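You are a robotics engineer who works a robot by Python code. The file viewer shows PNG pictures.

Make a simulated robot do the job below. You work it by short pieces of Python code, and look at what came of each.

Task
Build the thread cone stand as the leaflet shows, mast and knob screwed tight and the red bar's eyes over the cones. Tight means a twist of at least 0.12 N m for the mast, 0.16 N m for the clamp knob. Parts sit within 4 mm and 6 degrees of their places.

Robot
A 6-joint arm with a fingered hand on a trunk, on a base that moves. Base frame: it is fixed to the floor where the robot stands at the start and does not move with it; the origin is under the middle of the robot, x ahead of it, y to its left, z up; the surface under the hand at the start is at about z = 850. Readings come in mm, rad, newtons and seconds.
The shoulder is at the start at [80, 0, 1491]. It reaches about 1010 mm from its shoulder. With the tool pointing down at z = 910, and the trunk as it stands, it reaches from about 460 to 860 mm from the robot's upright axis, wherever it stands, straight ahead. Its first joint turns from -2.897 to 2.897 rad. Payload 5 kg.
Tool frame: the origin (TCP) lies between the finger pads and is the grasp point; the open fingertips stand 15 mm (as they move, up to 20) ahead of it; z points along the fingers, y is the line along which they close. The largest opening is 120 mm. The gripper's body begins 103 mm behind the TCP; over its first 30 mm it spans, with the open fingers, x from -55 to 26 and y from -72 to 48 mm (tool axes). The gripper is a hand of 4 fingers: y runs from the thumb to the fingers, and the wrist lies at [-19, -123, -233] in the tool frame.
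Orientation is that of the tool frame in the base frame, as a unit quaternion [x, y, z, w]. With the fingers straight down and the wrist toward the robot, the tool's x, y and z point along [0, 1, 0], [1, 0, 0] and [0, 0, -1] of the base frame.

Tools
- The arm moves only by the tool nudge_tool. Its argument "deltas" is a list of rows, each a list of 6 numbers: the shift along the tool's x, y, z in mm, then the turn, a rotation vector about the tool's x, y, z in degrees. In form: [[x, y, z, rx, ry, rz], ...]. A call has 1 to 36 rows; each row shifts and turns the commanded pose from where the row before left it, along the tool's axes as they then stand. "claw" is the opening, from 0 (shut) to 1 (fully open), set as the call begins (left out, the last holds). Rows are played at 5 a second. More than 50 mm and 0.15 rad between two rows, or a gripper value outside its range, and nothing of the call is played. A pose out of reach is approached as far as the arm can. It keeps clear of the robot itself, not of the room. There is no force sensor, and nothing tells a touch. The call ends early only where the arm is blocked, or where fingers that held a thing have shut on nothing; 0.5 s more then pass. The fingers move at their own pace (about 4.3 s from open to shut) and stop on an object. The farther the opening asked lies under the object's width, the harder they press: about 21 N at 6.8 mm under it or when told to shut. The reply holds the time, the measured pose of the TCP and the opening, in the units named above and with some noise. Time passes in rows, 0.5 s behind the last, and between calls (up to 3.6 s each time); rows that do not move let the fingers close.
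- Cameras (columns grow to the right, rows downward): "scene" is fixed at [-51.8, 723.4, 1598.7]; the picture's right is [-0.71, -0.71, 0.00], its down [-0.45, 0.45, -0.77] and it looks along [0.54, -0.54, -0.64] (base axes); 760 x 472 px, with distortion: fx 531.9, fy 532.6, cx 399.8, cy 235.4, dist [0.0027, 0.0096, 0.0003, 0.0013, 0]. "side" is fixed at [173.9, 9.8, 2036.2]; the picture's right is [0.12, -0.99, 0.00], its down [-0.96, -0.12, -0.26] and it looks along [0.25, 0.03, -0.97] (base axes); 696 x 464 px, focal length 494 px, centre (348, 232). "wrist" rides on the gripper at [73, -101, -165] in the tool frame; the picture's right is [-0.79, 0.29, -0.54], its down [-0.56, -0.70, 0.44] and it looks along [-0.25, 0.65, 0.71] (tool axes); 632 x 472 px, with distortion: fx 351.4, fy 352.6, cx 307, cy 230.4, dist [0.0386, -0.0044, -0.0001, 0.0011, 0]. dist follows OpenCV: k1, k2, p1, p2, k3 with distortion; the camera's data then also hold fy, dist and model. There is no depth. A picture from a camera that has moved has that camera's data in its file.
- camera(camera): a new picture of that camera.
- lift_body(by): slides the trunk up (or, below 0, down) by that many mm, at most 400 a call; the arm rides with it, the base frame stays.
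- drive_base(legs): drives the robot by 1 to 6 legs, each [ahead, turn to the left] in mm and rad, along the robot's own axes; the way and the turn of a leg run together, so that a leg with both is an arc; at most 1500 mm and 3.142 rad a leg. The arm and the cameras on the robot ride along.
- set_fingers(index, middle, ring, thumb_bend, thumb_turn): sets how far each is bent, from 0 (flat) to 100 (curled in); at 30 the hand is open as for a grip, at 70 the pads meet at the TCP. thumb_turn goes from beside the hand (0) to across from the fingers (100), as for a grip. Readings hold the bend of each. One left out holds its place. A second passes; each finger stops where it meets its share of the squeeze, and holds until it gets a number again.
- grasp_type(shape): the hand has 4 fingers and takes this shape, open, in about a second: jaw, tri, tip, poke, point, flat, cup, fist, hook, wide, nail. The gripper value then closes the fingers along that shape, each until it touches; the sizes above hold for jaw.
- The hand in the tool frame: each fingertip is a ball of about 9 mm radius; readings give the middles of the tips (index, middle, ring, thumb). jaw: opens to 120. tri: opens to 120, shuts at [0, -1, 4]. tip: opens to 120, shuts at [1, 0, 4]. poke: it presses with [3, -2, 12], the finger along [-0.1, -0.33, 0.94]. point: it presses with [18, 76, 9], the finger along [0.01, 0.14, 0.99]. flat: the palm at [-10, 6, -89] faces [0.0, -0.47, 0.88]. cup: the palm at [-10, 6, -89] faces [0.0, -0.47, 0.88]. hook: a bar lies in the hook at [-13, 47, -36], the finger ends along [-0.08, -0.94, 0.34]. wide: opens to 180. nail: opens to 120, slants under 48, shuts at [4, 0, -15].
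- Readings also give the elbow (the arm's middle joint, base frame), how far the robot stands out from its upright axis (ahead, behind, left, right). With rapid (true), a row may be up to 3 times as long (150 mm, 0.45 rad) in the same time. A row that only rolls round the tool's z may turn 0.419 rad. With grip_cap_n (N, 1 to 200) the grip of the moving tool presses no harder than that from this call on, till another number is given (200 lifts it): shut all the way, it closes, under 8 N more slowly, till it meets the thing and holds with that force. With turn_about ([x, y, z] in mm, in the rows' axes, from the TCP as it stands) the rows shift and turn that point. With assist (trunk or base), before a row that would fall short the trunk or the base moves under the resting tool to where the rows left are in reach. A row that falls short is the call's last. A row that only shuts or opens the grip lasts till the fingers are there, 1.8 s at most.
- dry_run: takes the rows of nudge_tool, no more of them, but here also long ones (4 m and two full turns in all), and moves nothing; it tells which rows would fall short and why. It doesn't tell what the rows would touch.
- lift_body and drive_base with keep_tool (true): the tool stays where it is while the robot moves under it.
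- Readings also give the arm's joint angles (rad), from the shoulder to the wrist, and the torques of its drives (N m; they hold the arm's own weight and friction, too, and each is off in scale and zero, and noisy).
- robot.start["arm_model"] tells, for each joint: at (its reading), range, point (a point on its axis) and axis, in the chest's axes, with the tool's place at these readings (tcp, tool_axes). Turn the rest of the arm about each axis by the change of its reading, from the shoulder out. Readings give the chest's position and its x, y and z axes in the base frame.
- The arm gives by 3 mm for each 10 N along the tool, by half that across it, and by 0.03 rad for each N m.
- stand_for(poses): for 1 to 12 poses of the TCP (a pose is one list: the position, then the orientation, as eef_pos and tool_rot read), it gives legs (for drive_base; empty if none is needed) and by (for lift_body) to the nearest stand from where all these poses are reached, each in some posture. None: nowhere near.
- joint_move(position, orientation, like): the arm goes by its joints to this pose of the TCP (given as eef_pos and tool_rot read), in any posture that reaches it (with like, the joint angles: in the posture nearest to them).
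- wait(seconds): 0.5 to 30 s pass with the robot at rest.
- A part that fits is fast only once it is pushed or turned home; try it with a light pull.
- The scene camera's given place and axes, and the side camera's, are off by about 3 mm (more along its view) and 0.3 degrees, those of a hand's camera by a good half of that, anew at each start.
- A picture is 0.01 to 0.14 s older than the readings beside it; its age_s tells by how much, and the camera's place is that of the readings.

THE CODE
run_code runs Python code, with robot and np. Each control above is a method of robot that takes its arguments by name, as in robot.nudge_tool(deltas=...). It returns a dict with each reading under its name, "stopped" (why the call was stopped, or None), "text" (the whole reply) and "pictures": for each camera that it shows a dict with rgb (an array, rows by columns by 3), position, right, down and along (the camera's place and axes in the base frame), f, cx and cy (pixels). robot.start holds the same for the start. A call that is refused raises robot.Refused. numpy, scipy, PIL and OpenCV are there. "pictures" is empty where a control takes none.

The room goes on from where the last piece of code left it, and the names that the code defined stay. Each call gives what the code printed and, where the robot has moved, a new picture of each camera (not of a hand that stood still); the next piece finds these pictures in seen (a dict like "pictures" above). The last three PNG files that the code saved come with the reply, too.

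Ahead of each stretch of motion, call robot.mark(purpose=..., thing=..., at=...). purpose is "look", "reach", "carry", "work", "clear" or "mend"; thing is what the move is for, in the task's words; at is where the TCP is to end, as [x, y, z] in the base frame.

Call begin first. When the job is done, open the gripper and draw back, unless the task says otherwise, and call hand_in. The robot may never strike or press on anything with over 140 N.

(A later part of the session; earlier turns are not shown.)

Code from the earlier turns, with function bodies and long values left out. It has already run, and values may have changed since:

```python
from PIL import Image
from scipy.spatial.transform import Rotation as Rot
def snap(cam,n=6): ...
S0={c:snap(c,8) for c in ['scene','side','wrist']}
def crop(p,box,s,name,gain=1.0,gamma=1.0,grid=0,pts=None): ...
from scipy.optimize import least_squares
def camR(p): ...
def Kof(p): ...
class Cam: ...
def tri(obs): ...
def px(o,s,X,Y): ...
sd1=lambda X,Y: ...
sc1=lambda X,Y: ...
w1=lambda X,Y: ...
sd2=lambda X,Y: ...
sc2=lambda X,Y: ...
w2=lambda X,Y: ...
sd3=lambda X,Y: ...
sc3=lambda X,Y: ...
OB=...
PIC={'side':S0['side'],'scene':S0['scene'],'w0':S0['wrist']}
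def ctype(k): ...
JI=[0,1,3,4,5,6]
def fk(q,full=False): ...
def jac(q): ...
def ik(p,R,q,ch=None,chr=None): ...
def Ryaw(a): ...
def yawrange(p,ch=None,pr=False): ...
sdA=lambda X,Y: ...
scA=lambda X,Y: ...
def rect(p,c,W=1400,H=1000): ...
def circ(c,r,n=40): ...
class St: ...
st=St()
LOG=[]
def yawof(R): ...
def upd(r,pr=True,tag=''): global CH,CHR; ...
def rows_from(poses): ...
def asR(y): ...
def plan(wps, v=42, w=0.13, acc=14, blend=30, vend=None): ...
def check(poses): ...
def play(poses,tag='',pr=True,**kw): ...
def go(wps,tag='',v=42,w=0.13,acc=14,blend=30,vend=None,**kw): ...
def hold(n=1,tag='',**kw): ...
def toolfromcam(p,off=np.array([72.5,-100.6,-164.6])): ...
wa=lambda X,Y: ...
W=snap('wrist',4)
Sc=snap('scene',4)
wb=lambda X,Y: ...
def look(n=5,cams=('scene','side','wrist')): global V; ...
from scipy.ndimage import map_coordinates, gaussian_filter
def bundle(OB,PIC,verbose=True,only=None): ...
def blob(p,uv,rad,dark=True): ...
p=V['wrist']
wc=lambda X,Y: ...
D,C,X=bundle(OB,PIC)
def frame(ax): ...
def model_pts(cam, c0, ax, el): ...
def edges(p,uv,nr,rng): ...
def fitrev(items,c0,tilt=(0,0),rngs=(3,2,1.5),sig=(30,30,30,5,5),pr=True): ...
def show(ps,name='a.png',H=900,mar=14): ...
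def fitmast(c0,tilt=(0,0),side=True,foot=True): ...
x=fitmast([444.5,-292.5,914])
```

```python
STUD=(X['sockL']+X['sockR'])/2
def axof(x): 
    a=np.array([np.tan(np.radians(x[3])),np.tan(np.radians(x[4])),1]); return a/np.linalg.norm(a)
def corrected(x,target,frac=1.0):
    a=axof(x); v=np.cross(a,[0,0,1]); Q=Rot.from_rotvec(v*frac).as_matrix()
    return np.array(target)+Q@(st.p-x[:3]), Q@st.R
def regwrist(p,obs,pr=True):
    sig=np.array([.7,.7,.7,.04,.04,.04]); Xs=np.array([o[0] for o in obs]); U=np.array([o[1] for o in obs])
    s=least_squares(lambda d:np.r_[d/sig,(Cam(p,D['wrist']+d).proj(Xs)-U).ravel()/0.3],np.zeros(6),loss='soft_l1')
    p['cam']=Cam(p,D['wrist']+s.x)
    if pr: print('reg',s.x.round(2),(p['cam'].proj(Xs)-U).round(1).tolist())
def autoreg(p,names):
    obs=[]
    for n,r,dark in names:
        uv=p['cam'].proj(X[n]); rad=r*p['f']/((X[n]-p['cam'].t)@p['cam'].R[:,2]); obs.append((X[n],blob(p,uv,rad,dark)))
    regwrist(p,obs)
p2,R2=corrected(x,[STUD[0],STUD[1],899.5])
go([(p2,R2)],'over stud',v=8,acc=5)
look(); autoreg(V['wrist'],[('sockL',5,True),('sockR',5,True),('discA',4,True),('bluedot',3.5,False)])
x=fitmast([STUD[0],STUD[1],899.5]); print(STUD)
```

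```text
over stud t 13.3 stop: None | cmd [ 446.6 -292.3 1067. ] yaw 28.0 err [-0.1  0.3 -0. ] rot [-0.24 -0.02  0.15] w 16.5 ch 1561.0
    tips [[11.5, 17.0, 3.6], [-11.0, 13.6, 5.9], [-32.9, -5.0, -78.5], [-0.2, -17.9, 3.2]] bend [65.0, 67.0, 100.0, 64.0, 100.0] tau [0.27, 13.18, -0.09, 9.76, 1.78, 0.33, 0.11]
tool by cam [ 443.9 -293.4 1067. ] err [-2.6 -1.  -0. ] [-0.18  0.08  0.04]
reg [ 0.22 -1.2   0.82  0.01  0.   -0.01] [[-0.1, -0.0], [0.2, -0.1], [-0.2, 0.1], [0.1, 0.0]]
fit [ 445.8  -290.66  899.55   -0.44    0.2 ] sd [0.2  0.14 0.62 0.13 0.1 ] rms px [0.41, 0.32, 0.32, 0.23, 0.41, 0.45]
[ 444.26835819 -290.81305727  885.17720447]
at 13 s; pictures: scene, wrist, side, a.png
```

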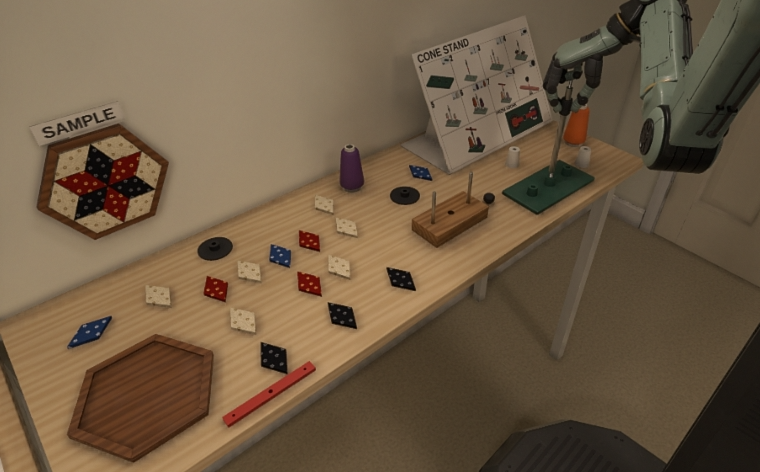

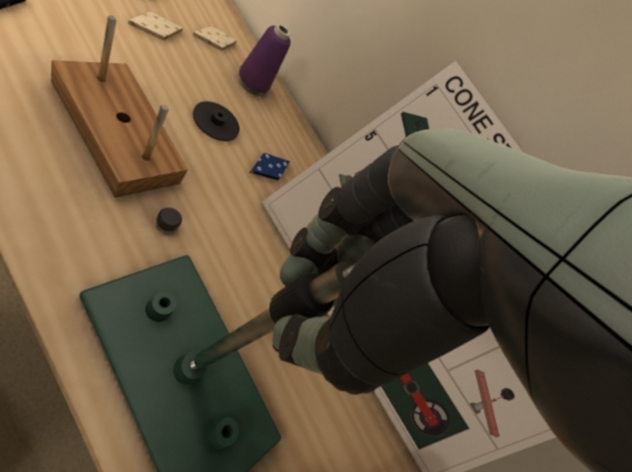

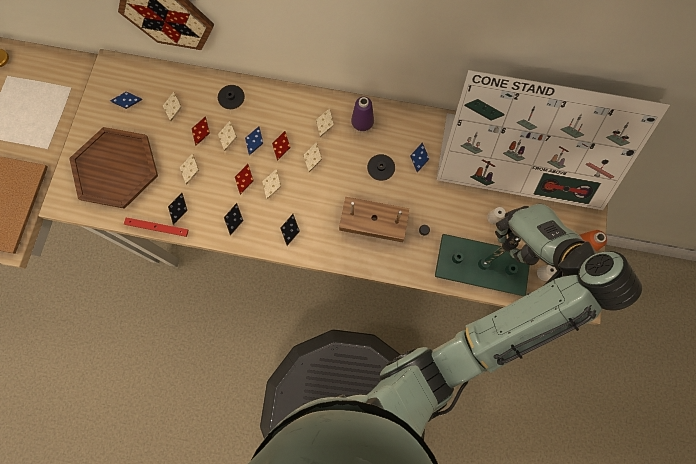

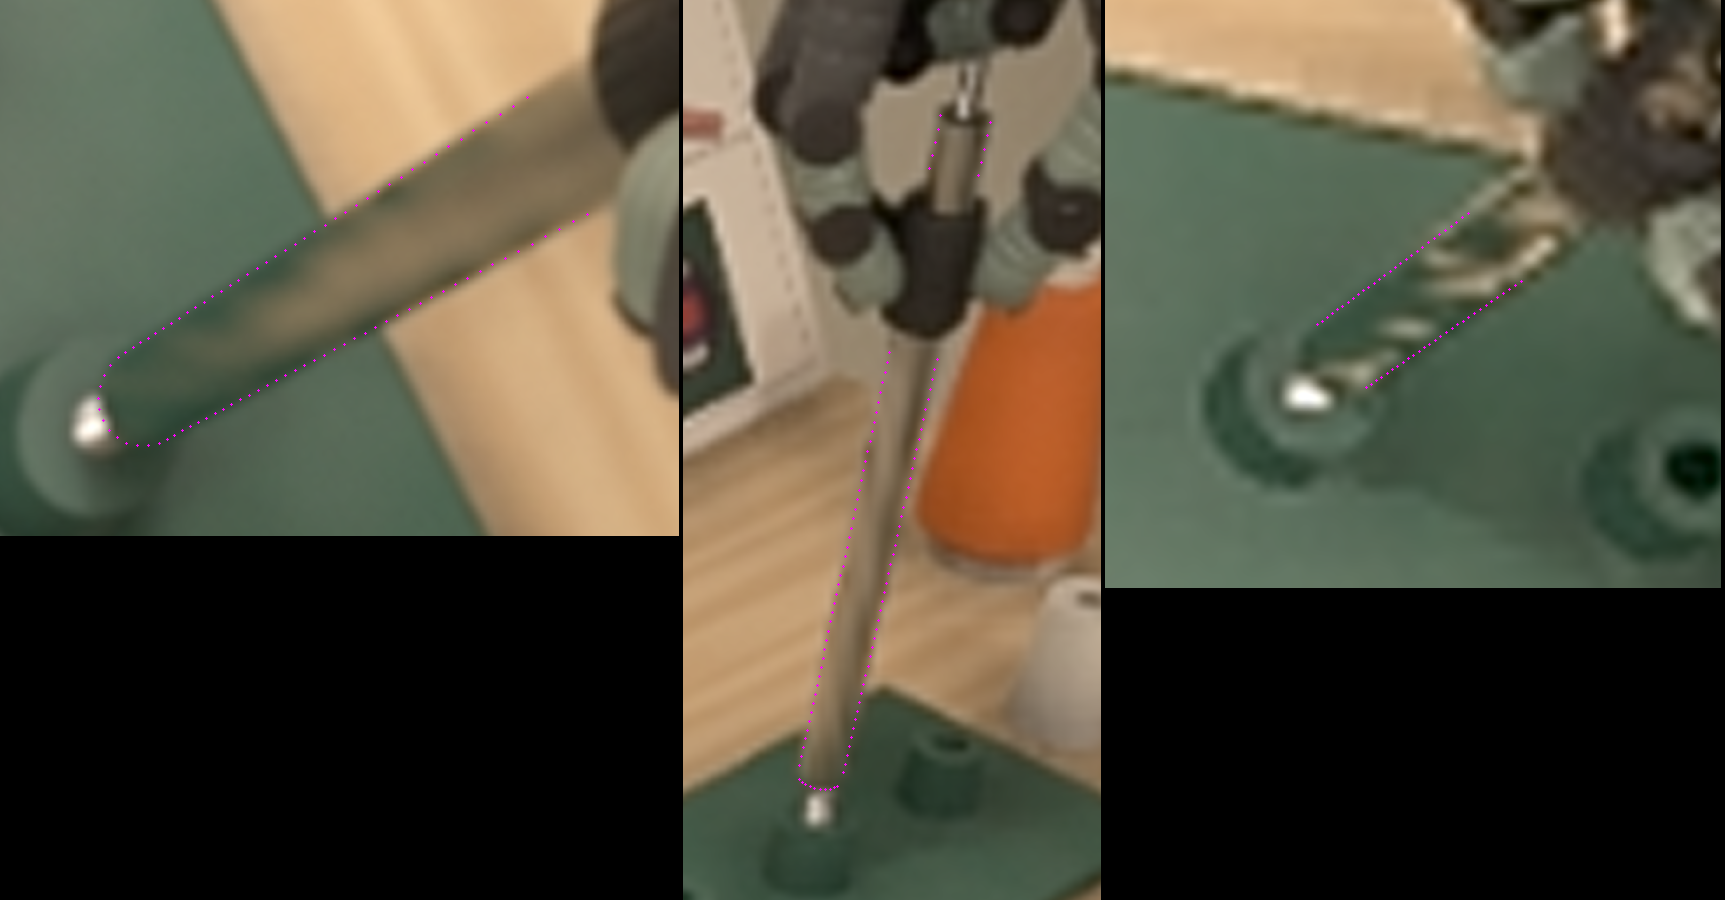

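```python
def tocam(c,P): return (np.array(P)-c.t)@c.R
def fromcam(c,P): return c.R@P+c.t
f0=tocam(C['w3'],[442.45,-293.24,918.49]); print(fromcam(V['wrist']['cam'],f0), f0, tocam(V['wrist']['cam'],x[:3]))
def fitmast(c0,tilt=(0,0),side=False,foot=True,r=6.1):
    w,sc,sd=V['wrist'],V['scene'],V['side']
    it=[(w,('s',1,125,r,r,(1,-1))),(sc,('s',3,140,r,r,(1,-1))),(sc,('s',195,210,r,r,(1,-1)))]
    if foot: it+=[(w,('c',0,r,-80,80)),(sc,('c',0,r,-60,60))]
    if side: it+=[(sd,('s',3,90,r,r,(1,-1)))]
    x=fitrev(it,c0,tilt,rngs=(2,1.5,1)); show([w,sc]+([sd] if side else [])); return x
x=fitmast(x[:3])
pts=np.vstack([circ([STUD[0],STUD[1],899.5],6.1),circ(STUD,3,20),circ(STUD,13)])
a=crop(V['wrist'],(170,340,230,390),14,None,1.8,0.8,0,V['wrist']['cam'].proj(pts)); b=crop(V['scene'],(530,145,575,195),14,None,1.8,0.8,0,V['scene']['cam'].proj(pts))
Image.fromarray(np.hstack([a,b])).save('b.png')
```

```text
[ 445.68331642 -290.63889128  900.47538118] [-95.66533161 116.458764   319.52270954] [-96.08374359 116.85170057 320.25499716]
fit [ 445.74 -290.46  898.73   -0.53    0.06] sd [0.23 0.21 0.63 0.15 0.16] rms px [0.8, 0.28, 0.42, 0.24, 0.28]
at 13 s; pictures: a.png, b.png
```

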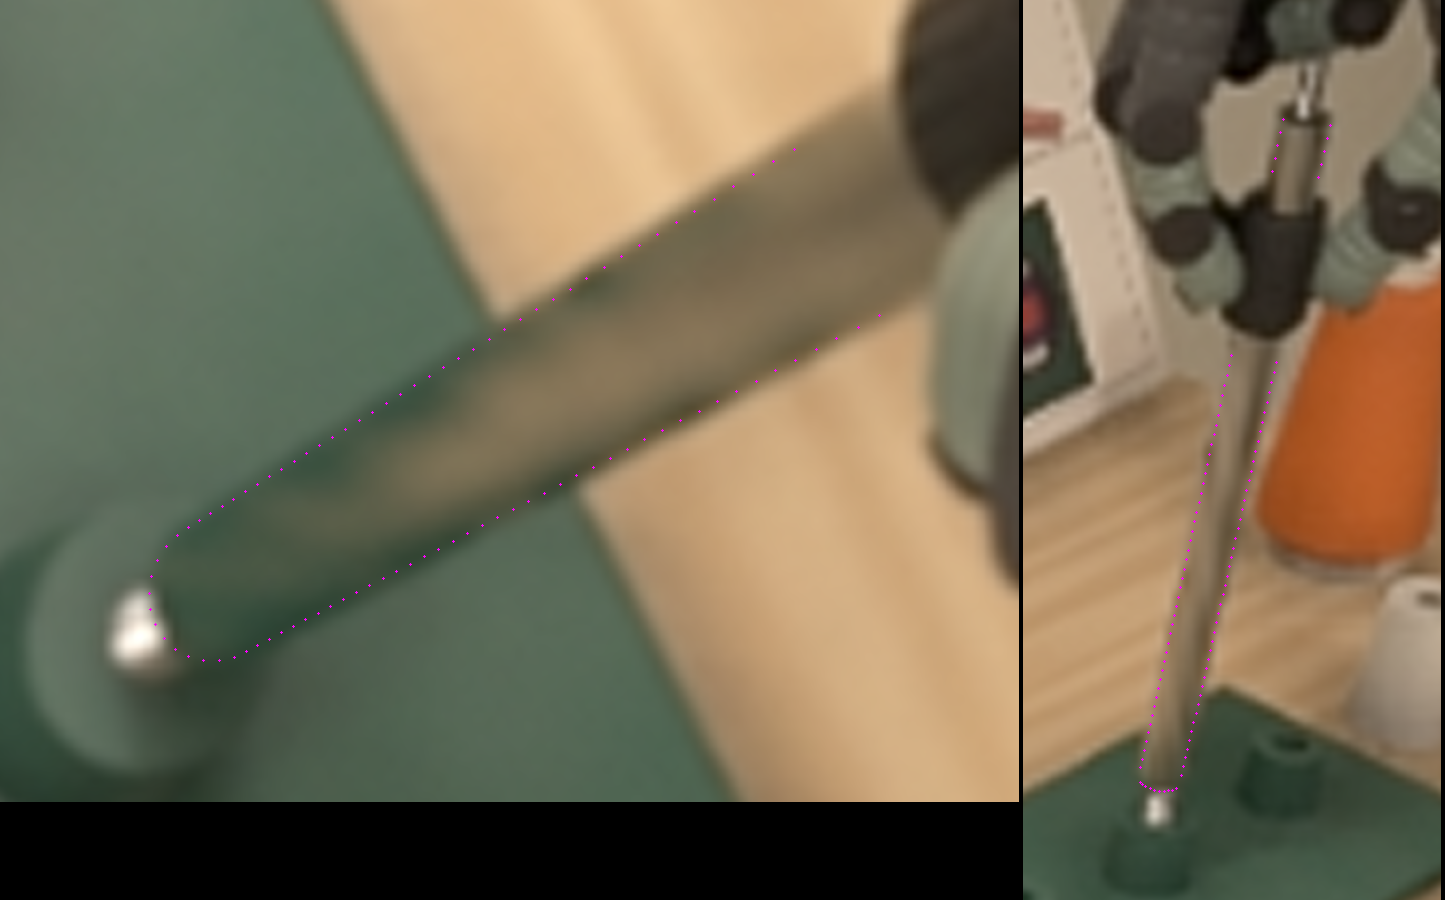

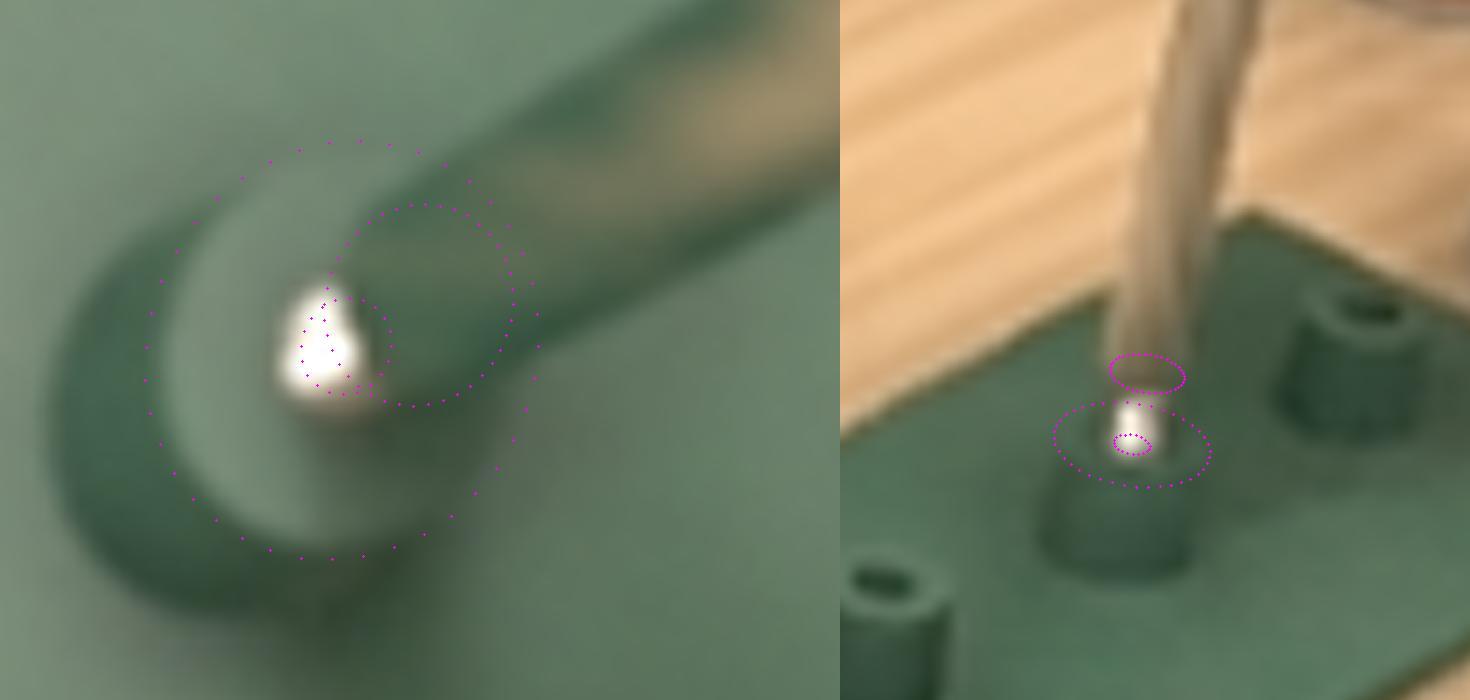

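```python
x=np.array([445.7,-290.6,899.5,-0.44,0.15])
p2,R2=corrected(x,[STUD[0],STUD[1],897.5],0.6)
play([(p2,R2),(p2+[0,0,-1.5],R2),(p2+[0,0,-3],R2),(p2+[0,0,-4.5],R2),(p2+[0,0,-6],R2)],'onto stud')
REG=[('sockL',5,True),('sockR',5,True),('discA',4,True),('bluedot',3.5,False)]
Vprev=V
look(); autoreg(V['wrist'],REG)
x=fitmast([STUD[0],STUD[1],892],r=6.6); print(fromcam(V['wrist']['cam'],f0))
def footview(z):
    pts=np.vstack([circ([STUD[0],STUD[1],z],6.6),circ(STUD,12)]); u,v=V['wrist']['cam'].proj(STUD).astype(int)
    a=crop(V['wrist'],(u-25,v-25,u+35,v+25),14,None,1.8,0.8,0,V['wrist']['cam'].proj(pts)); b=crop(V['scene'],(530,145,575,195),14,None,1.8,0.8,0,V['scene']['cam'].proj(pts))
    Image.fromarray(np.hstack([a,b])).save('b.png')
footview(891.5)
```

```text
onto stud t 14.6 stop: None | cmd [ 445.9 -292.8 1059. ] yaw 28.0 err [ 1.4 -0.1  1.4] rot [0.07 0.15 0.15] w 16.5 ch 1560.9
    tips [[11.5, 17.0, 3.6], [-11.0, 13.6, 5.9], [-32.9, -5.0, -78.5], [-0.2, -17.9, 3.2]] bend [65.0, 67.0, 100.0, 64.0, 100.0] tau [0.34, 13.04, 0.05, 9.68, 1.82, 0.35, 0.13]
tool by cam [ 444.7 -293.1 1059.7] err [-1.2 -0.2  0.7] [ 0.12  0.18 -0.01]
reg [ 0.22  0.04  0.25  0.   -0.01 -0.03] [[-0.0, 0.0], [0.3, -0.0], [-0.3, 0.1], [-0.1, -0.1]]
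fit [ 443.93 -290.33  893.76    0.4    -0.21] sd [0.22 0.13 0.54 0.13 0.08] rms px [0.28, 0.29, 0.28, 0.13, 0.25]
[ 444.45738392 -290.3549392   893.01064347]
at 15 s; pictures: scene, wrist, side, a.png, b.png
```

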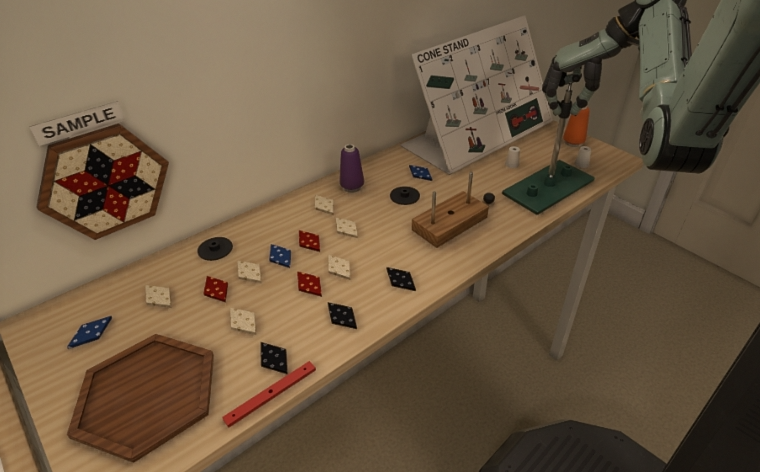

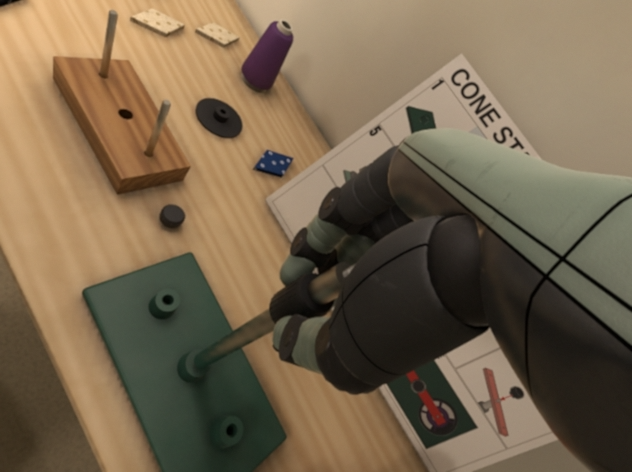

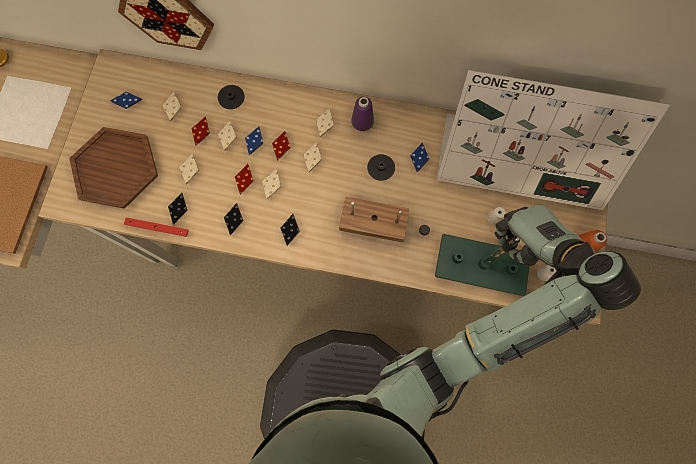

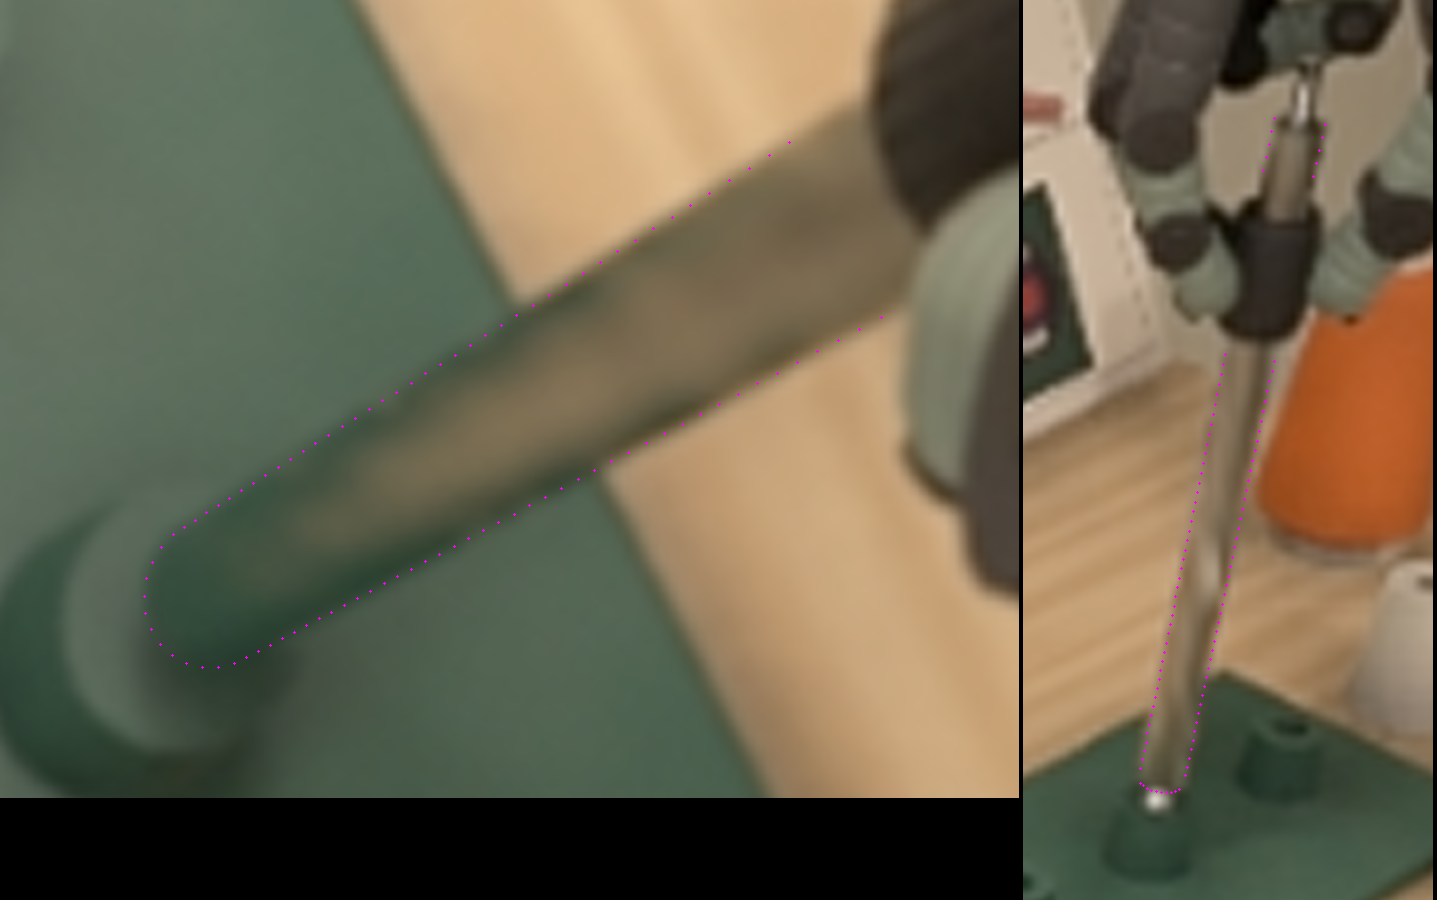

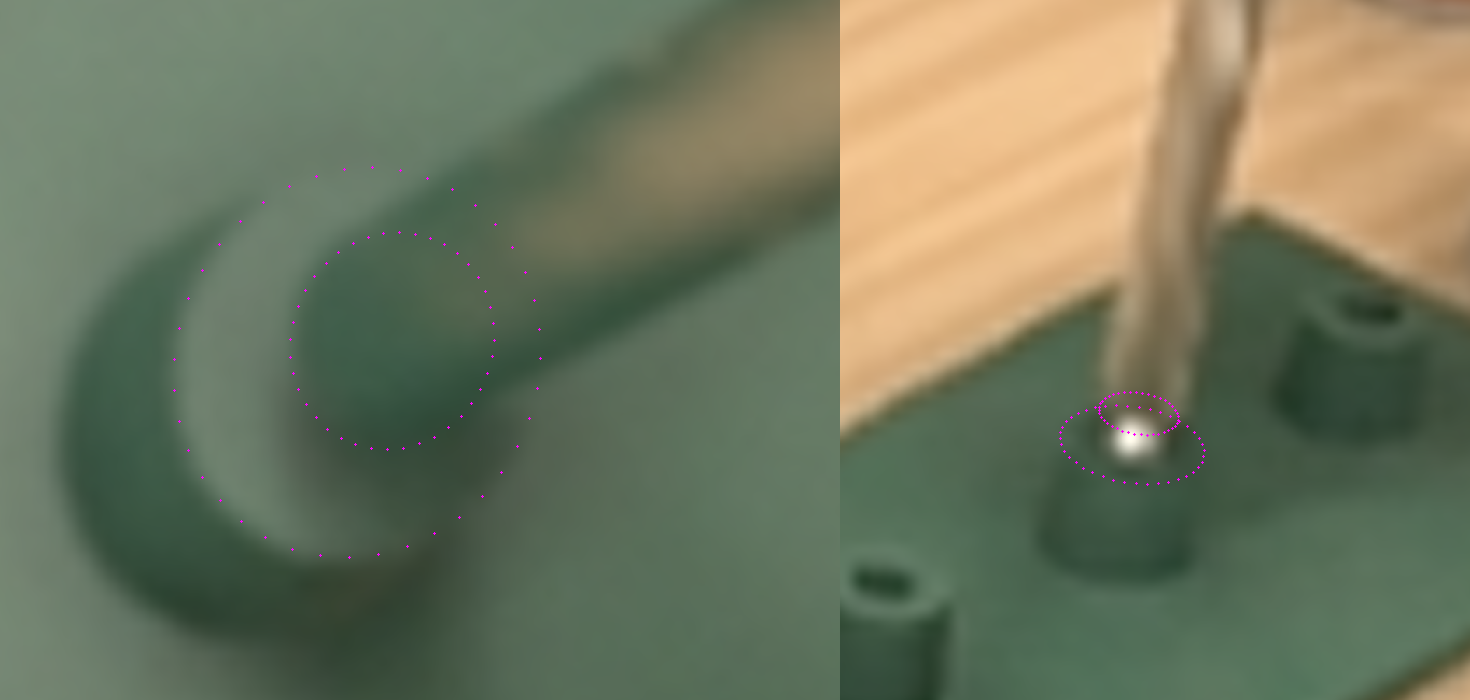

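```python
def force(tau0,tau=None,q=None):
    tau=st.tau if tau is None else np.array(tau); J=jac(st.q if q is None else q); J[:3]/=1000; d=(tau-np.array(tau0))[JI]
    sg=np.array([.12,.15,.15,.06,.05,.04]); A=-J.T/sg[:,None]
    F=np.linalg.lstsq(A[:,:3],d/sg,rcond=None)[0]
    return F.round(1)
tau_free=np.mean([l['r']['joint torques'] for l in LOG[-3:]],0)
def dz(d,n,tag='dz',**kw): return play([(st.p+np.array([0,0,d*(i+1)/n]),st.R) for i in range(n)],tag,**kw)
dz(-4,3); print(force(tau_free))
look(); autoreg(V['wrist'],REG)
x=fitmast([STUD[0],STUD[1],890],r=6.6); print(fromcam(V['wrist']['cam'],f0)); footview(889)
```

```text
dz t 15.4 stop: None | cmd [ 445.9 -292.8 1055. ] yaw 28.0 err [ 0.1 -0.3  1.4] rot [ 0.1  -0.01  0.15] w 16.4 ch 1561.0
    tips [[11.5, 17.0, 3.6], [-10.5, 13.8, 4.0], [-32.9, -5.0, -78.5], [-0.2, -17.9, 3.2]] bend [65.0, 67.0, 100.0, 64.0, 100.0] tau [0.6, 12.45, -0.05, 8.64, 1.61, 0.53, -0.02]
[-0.8  0.7  2.7]
tool by cam [ 444.1 -295.  1057. ] err [-1.8 -2.2  2. ] [-0.05  0.06 -0.08]
reg [-1.33 -1.31  0.4   0.03 -0.04 -0.02] [[0.0, 0.1], [0.1, -0.2], [-0.4, 0.0], [-0.2, -0.1]]
fit [ 444.66 -291.18  886.54   -0.33    0.19] sd [0.21 0.14 0.46 0.12 0.09] rms px [0.3, 0.23, 0.28, 0.15, 0.23]
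[ 443.78031342 -290.58138507  889.94019603]
at 15 s; pictures: scene, wrist, side, a.png, b.png
```

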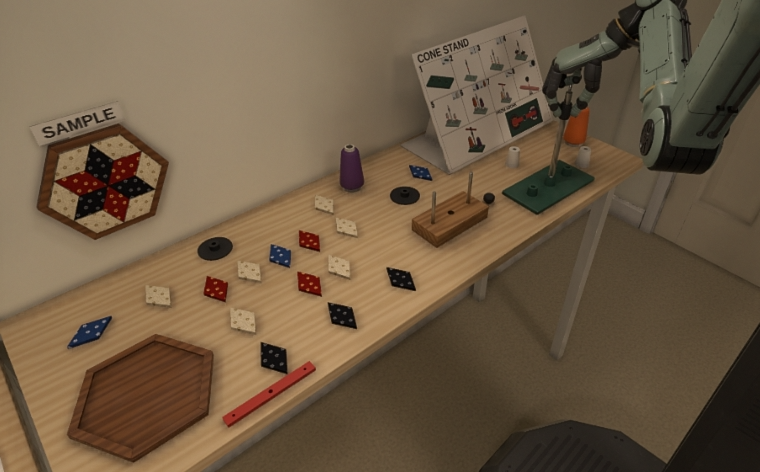

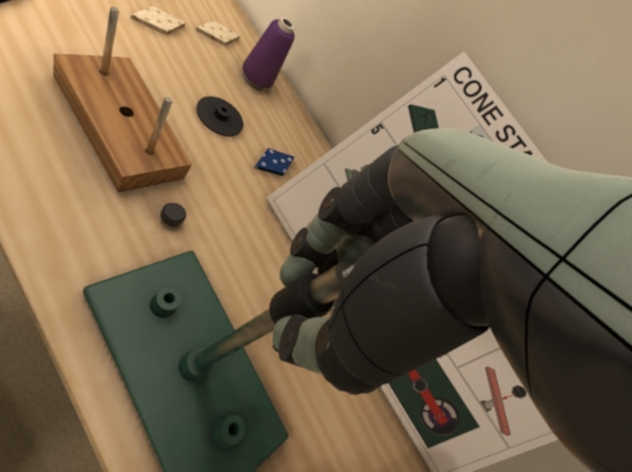

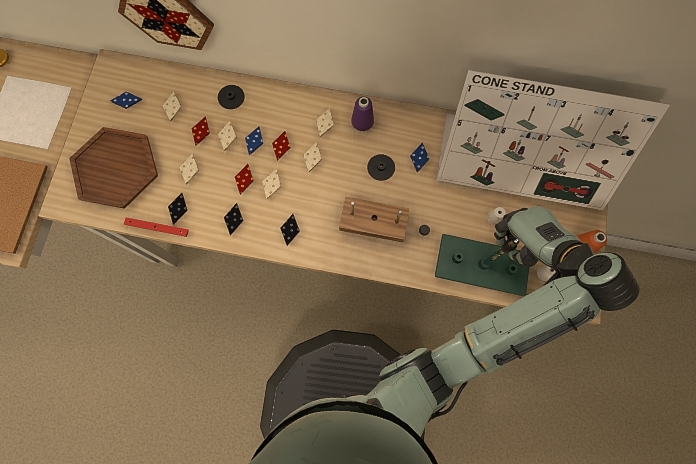

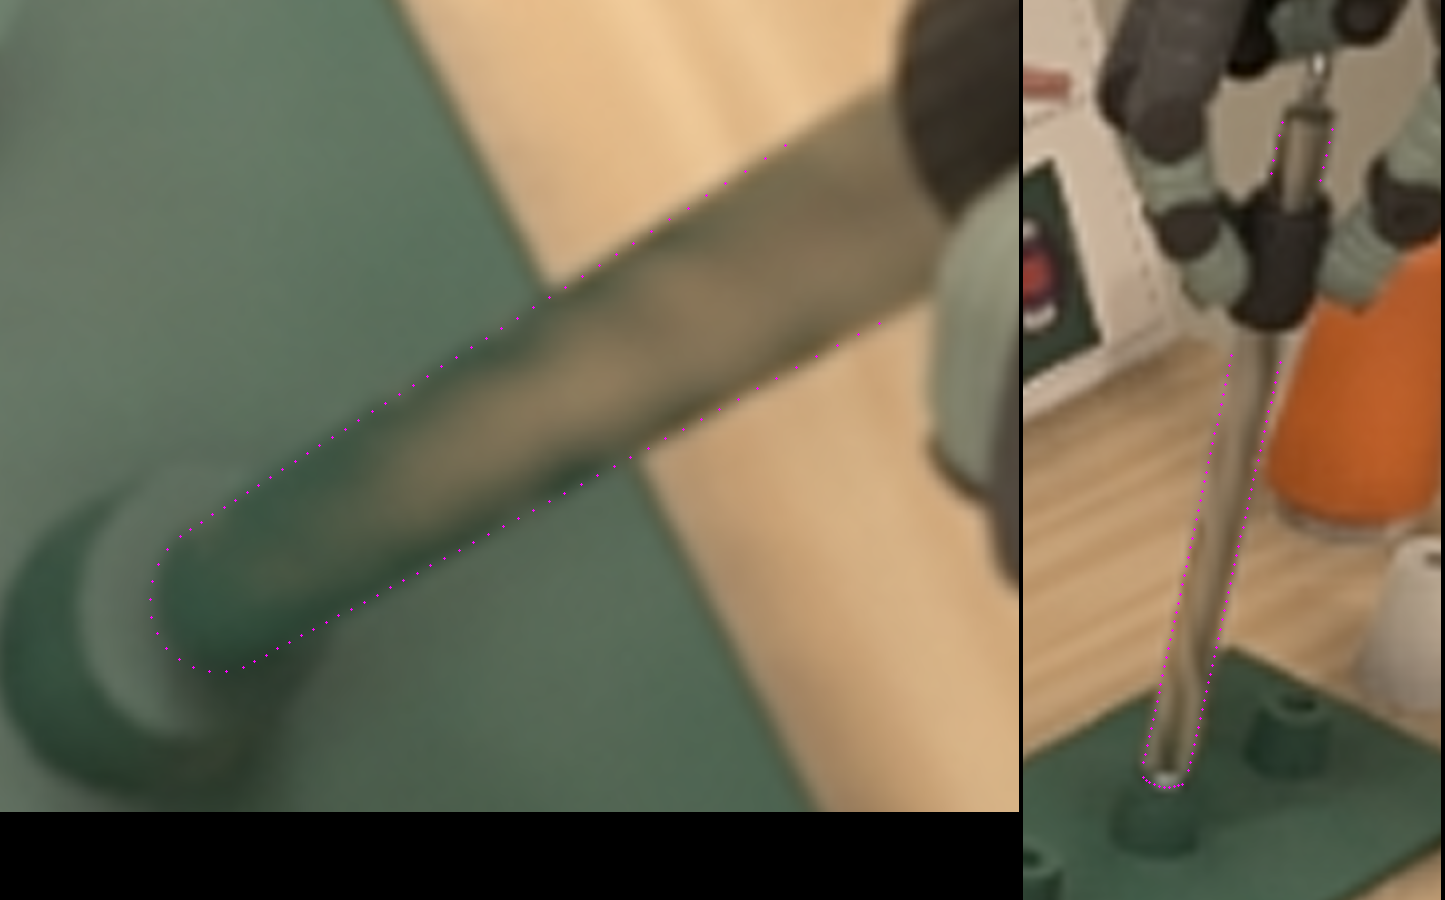

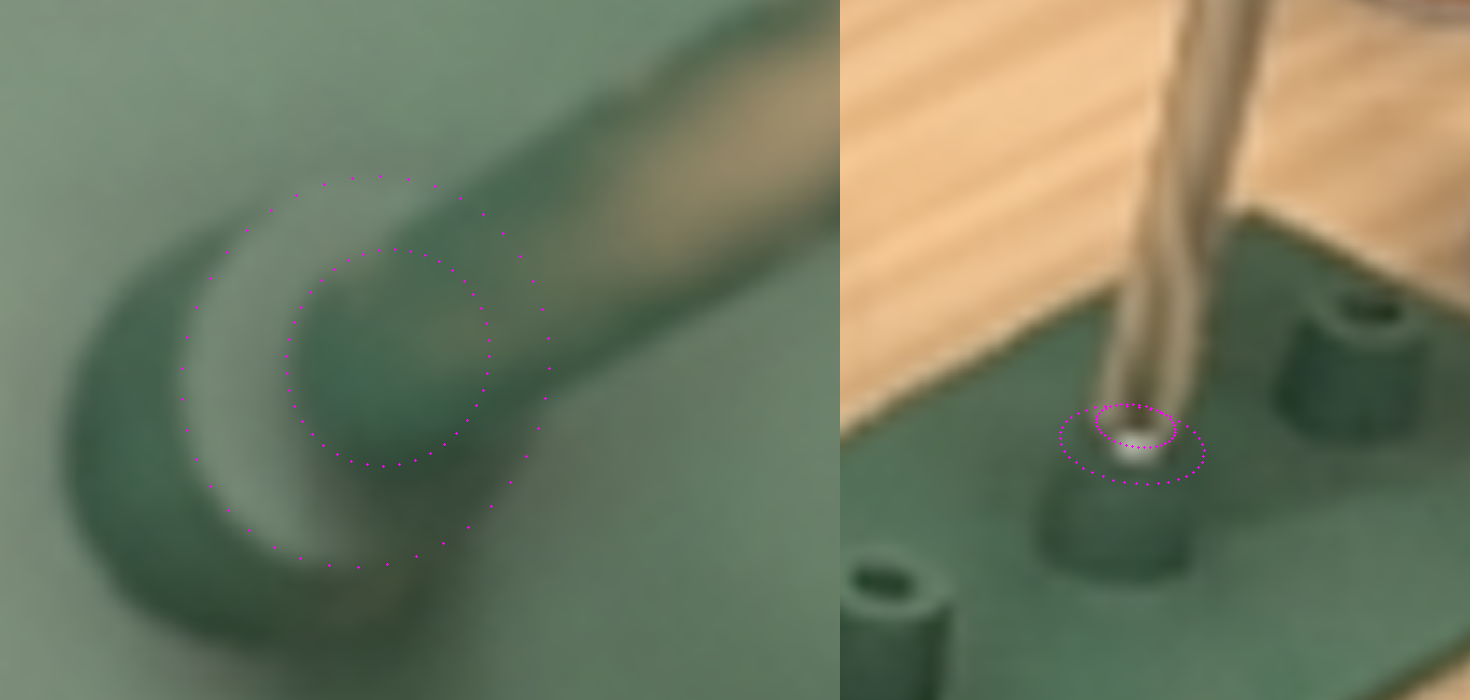

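```python
AXC=np.array([445.0,-290.5,0])
def turnposes(ang,ddz=0,step=8.3,c=None,p0=None,R0_=None):
    c=AXC if c is None else c; p0=st.p if p0 is None else p0; R0_=st.R if R0_ is None else R0_
    n=1
    while True:
        i=np.arange(n); sp=np.minimum(1,np.minimum(0.55*(i+1),0.55*(n-i)))*step
        if sp.sum()>=abs(ang): break
        n+=1
    out=[]
    for t in np.cumsum(sp)/sp.sum():
        Q=Rot.from_euler('z',ang*t,degrees=True).as_matrix(); out.append((c+Q@(p0-c)+[0,0,ddz*t],Q@R0_))
    return out
def sleevez(z0=1042,pr=True):
    sc=V['scene']
    return fitrev([(sc,('c',0,11.3,-75,-30)),(sc,('c',0,11.3,-25,75)),(sc,('s',-140,-8,6.6,6.6,(1,-1)))],[STUD[0],STUD[1],z0],sig=(.5,.5,10,.2,.2),pr=pr)
sleevez(); SC=[V['scene']]; WR=[V['wrist']]
robot.mark(purpose='work',thing='mast',at=[445,-290,1053])
play(turnposes(-138,-1.2),'turn1')
look(); sleevez(); show([V['scene']]); SC.append(V['scene']); WR.append(V['wrist'])
Image.fromarray(np.hstack([crop(p,(530,65,610,195),7,None,1.6,0.8,10) for p in SC[-2:]])).save('b.png')
```

```text
fit [ 444.1  -290.89 1040.65   -0.1    -0.04] sd [0.29 0.47 0.43 0.16 0.19] rms px [0.2, 0.2, 0.29]
turn1 t 19.4 stop: None | cmd [ 442.8 -289.4 1053.8] yaw -110.0 err [1.9 0.9 0.3] rot [-0.48 -0.27  0.08] w 16.3 ch 1560.7
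    tips [[11.5, 17.0, 3.6], [-11.9, 14.4, 4.5], [-32.9, -5.0, -78.5], [-0.8, -18.5, 2.4]] bend [65.0, 67.0, 100.0, 64.0, 100.0] tau [0.71, 11.15, -0.1, 8.25, -1.46, 0.39, 0.16]
tool by cam [ 443.5 -288.5 1055.8] err [0.7 0.9 1.9] [-0.42 -0.22 -0.03]
fit [ 444.06 -290.92 1040.     -0.07   -0.03] sd [0.3  0.48 0.45 0.15 0.19] rms px [0.26, 0.17, 0.29]
at 19 s; pictures: scene, wrist, side, a.png, b.png
```

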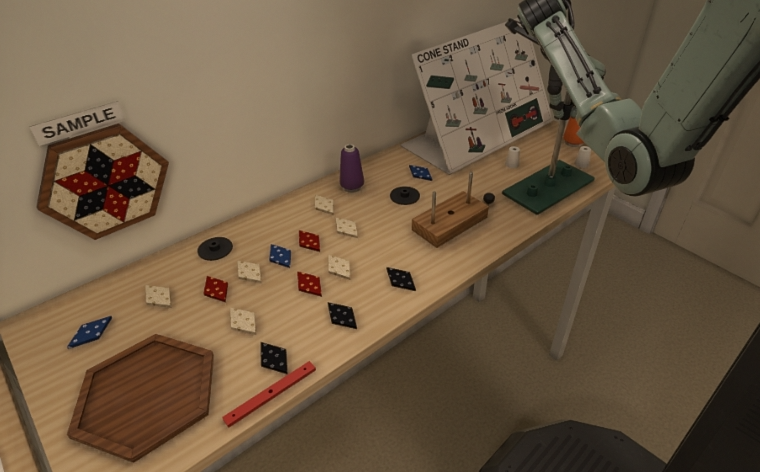

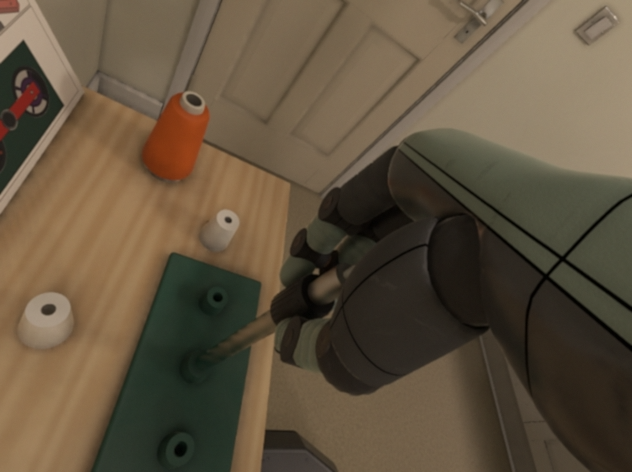

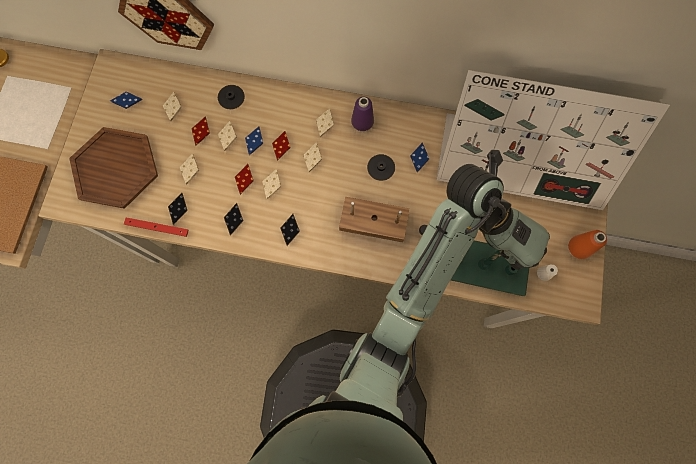

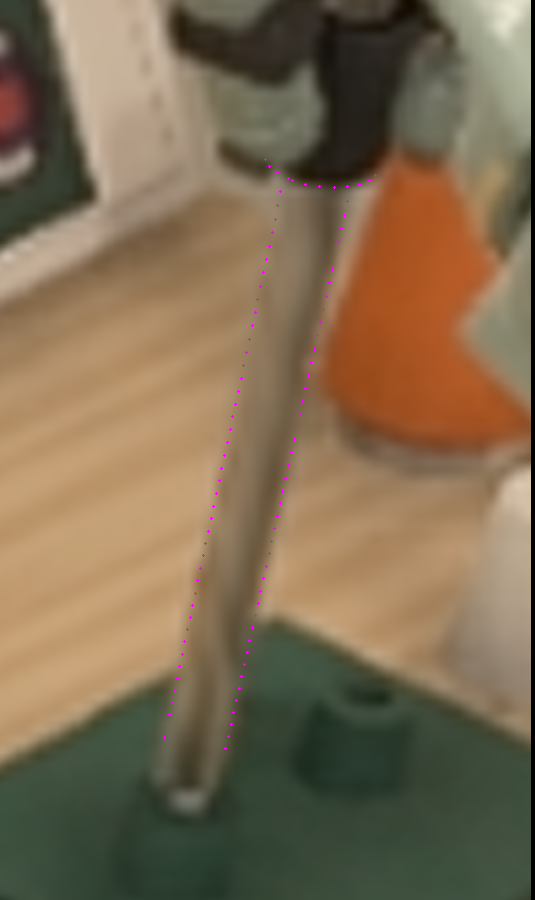

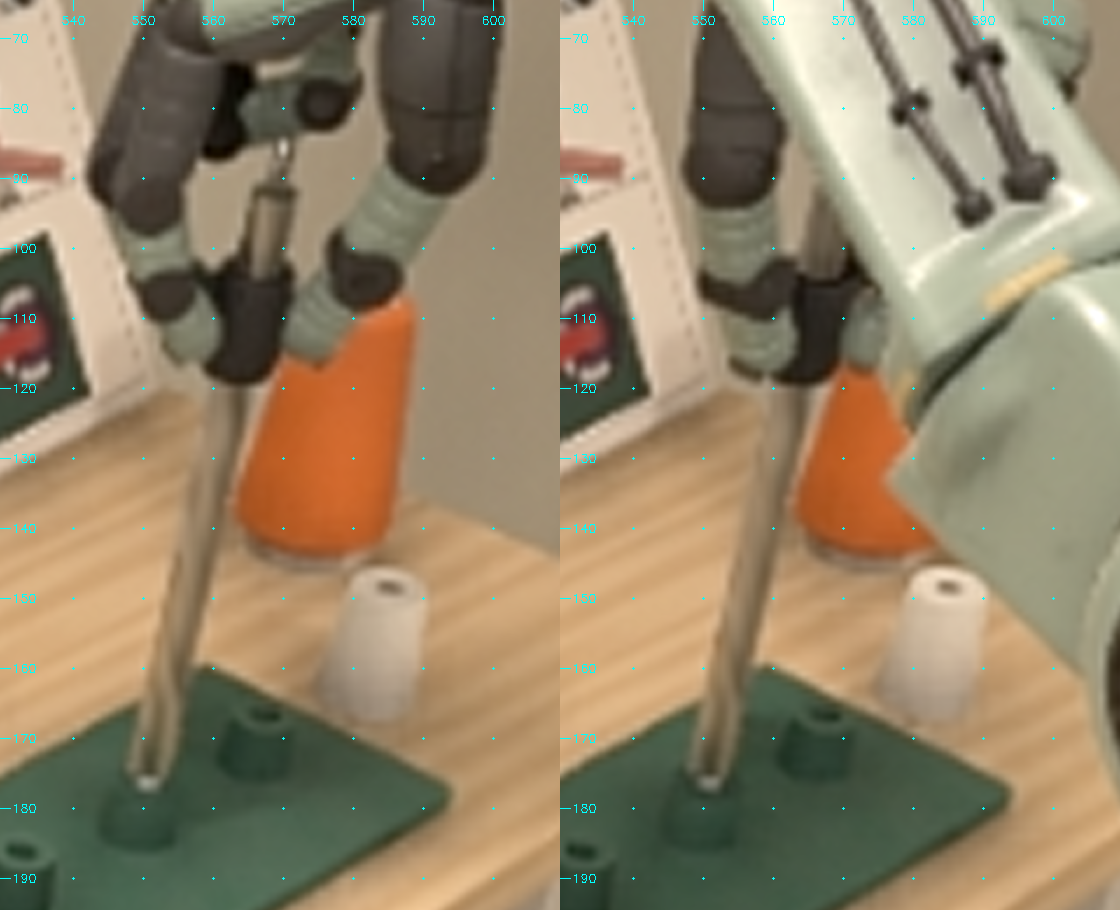

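```python
def addview(key,p,names):
    PIC[key]=p
    for n,r,dark in names:
        uv=p['cam'].proj(X[n]); rad=r*p['f']/((X[n]-p['cam'].t)@p['cam'].R[:,2]); OB[n][key]=blob(p,uv,rad,dark)
addview('w4',V['wrist'],[('sockL',5.5,True),('sockR',5,True),('holdA',4.8,True),('holdB',4.2,True),('orange',8,True)])
D,C,X=bundle(OB,PIC,only='w4'); STUD=(X['sockL']+X['sockR'])/2; print(STUD)
hold(1,'open',claw=0.29)
look(3,('scene',)); s=sleevez(1040)
assert abs(s[3])<1 and abs(s[4])<1
AXC=np.array([444.3,-290.8,0])
def rollposes(ang,step=17,dzz=0):
    return turnposes(ang,dzz,step,c=st.p*np.array([1,1,0]))
first=[(AXC+[0,0,1056],Ryaw(-103))]
poses=first+turnposes(143,0,17,AXC,first[0][0],first[0][1])
print(check(poses))
play(poses,'back')
look(4); sleevez(1040)
crop(V['wrist'],(170,230,400,440),5,'a.png',1.5,0.7,20);
```

```text
side [ 1.33 -1.35  1.19 -0.05  0.15 -0.03]
scene [ 4.44 -0.8   4.01 -0.13  0.14  0.29]
wrist [-0.49 -0.76  0.34 -0.07  0.1  -0.05]
[[-0.27  0.24 -0.53 -0.01 -0.02 -0.  ]
 [ 0.01 -0.29 -0.12 -0.01  0.01 -0.  ]
 [-0.43 -0.56  0.41  0.02 -0.01 -0.01]
 [ 0.73  0.37  0.07 -0.01  0.03 -0.  ]
 [-0.1  -0.01  0.17 -0.    0.    0.01]]
sockL [ 450.9 -225.6  885.1] {'side': [-0.0, 0.0], 'scene': [0.1, -0.1], 'w0': [-0.0, 0.0], 'w3': [-0.1, -0.1], 'w4': [-0.2, -0.1]}
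sockR [ 438.  -354.9  885.1] {'scene': [-0.2, -0.0], 'w0': [0.1, 0.3], 'side': [-0.0, 0.1], 'w3': [0.1, -0.2], 'w4': [-0.0, -0.0]}
holdA [ 568.8 -313.8  898.7] {'side': [-0.0, -0.1], 'scene': [-0.1, -0.0], 'w0': [0.1, 0.1], 'w4': [0.1, 0.1]}
orange [ 515.  -521.7  965.4] {'side': [0.1, 0.1], 'scene': [-0.1, 0.1], 'w0': [-0.1, -0.2], 'w4': [0.1, -0.0]}
holdB [ 442.3 -441.2  898.2] {'side': [0.0, 0.1], 'scene': [-0.1, -0.1], 'w4': [-0.0, 0.0]}
[ 444.45415911 -290.22097833  885.10572403]
open t 21.0 stop: None | cmd [ 442.8 -289.4 1053.8] yaw -110.0 err [ 1.9  0.1 -0.6] rot [-0.09  0.   -0.03] w 37.1 ch 1560.4
    tips [[11.9, 26.3, 3.8], [-10.5, 25.7, 3.9], [-33.3, -8.2, -65.8], [-0.3, -27.5, 4.0]] bend [59.0, 59.0, 95.0, 57.0, 100.0] tau [0.18, 11.48, -0.26, 9.5, -1.65, 0.32, 0.08]
fit [ 444.2  -290.33 1040.24   -0.07   -0.03] sd [0.3  0.48 0.44 0.15 0.19] rms px [0.44, 0.18, 0.34]
0.05653183361933811
back t 23.7 stop: None | cmd [ 444.3 -290.8 1056. ] yaw 40.0 err [ 2.2 -1.4 -0.7] rot [-0.2  -0.16  0.31] w 37.1 ch 1560.5
    tips [[11.9, 26.3, 3.8], [-10.5, 25.7, 3.9], [-33.3, -8.2, -65.8], [-0.3, -27.5, 4.0]] bend [59.0, 59.0, 95.0, 57.0, 100.0] tau [0.05, 13.81, -0.13, 8.91, 1.68, 0.01, 0.16]
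tool by cam [ 445.9 -294.6 1054.6] err [ 1.6 -3.8 -1.4] [-0.12 -0.11  0.17]
fit [ 444.22 -290.3  1040.13   -0.05   -0.02] sd [0.3  0.47 0.43 0.15 0.19] rms px [0.17, 0.18, 0.32]
at 24 s; pictures: scene, wrist, side, a.png
```

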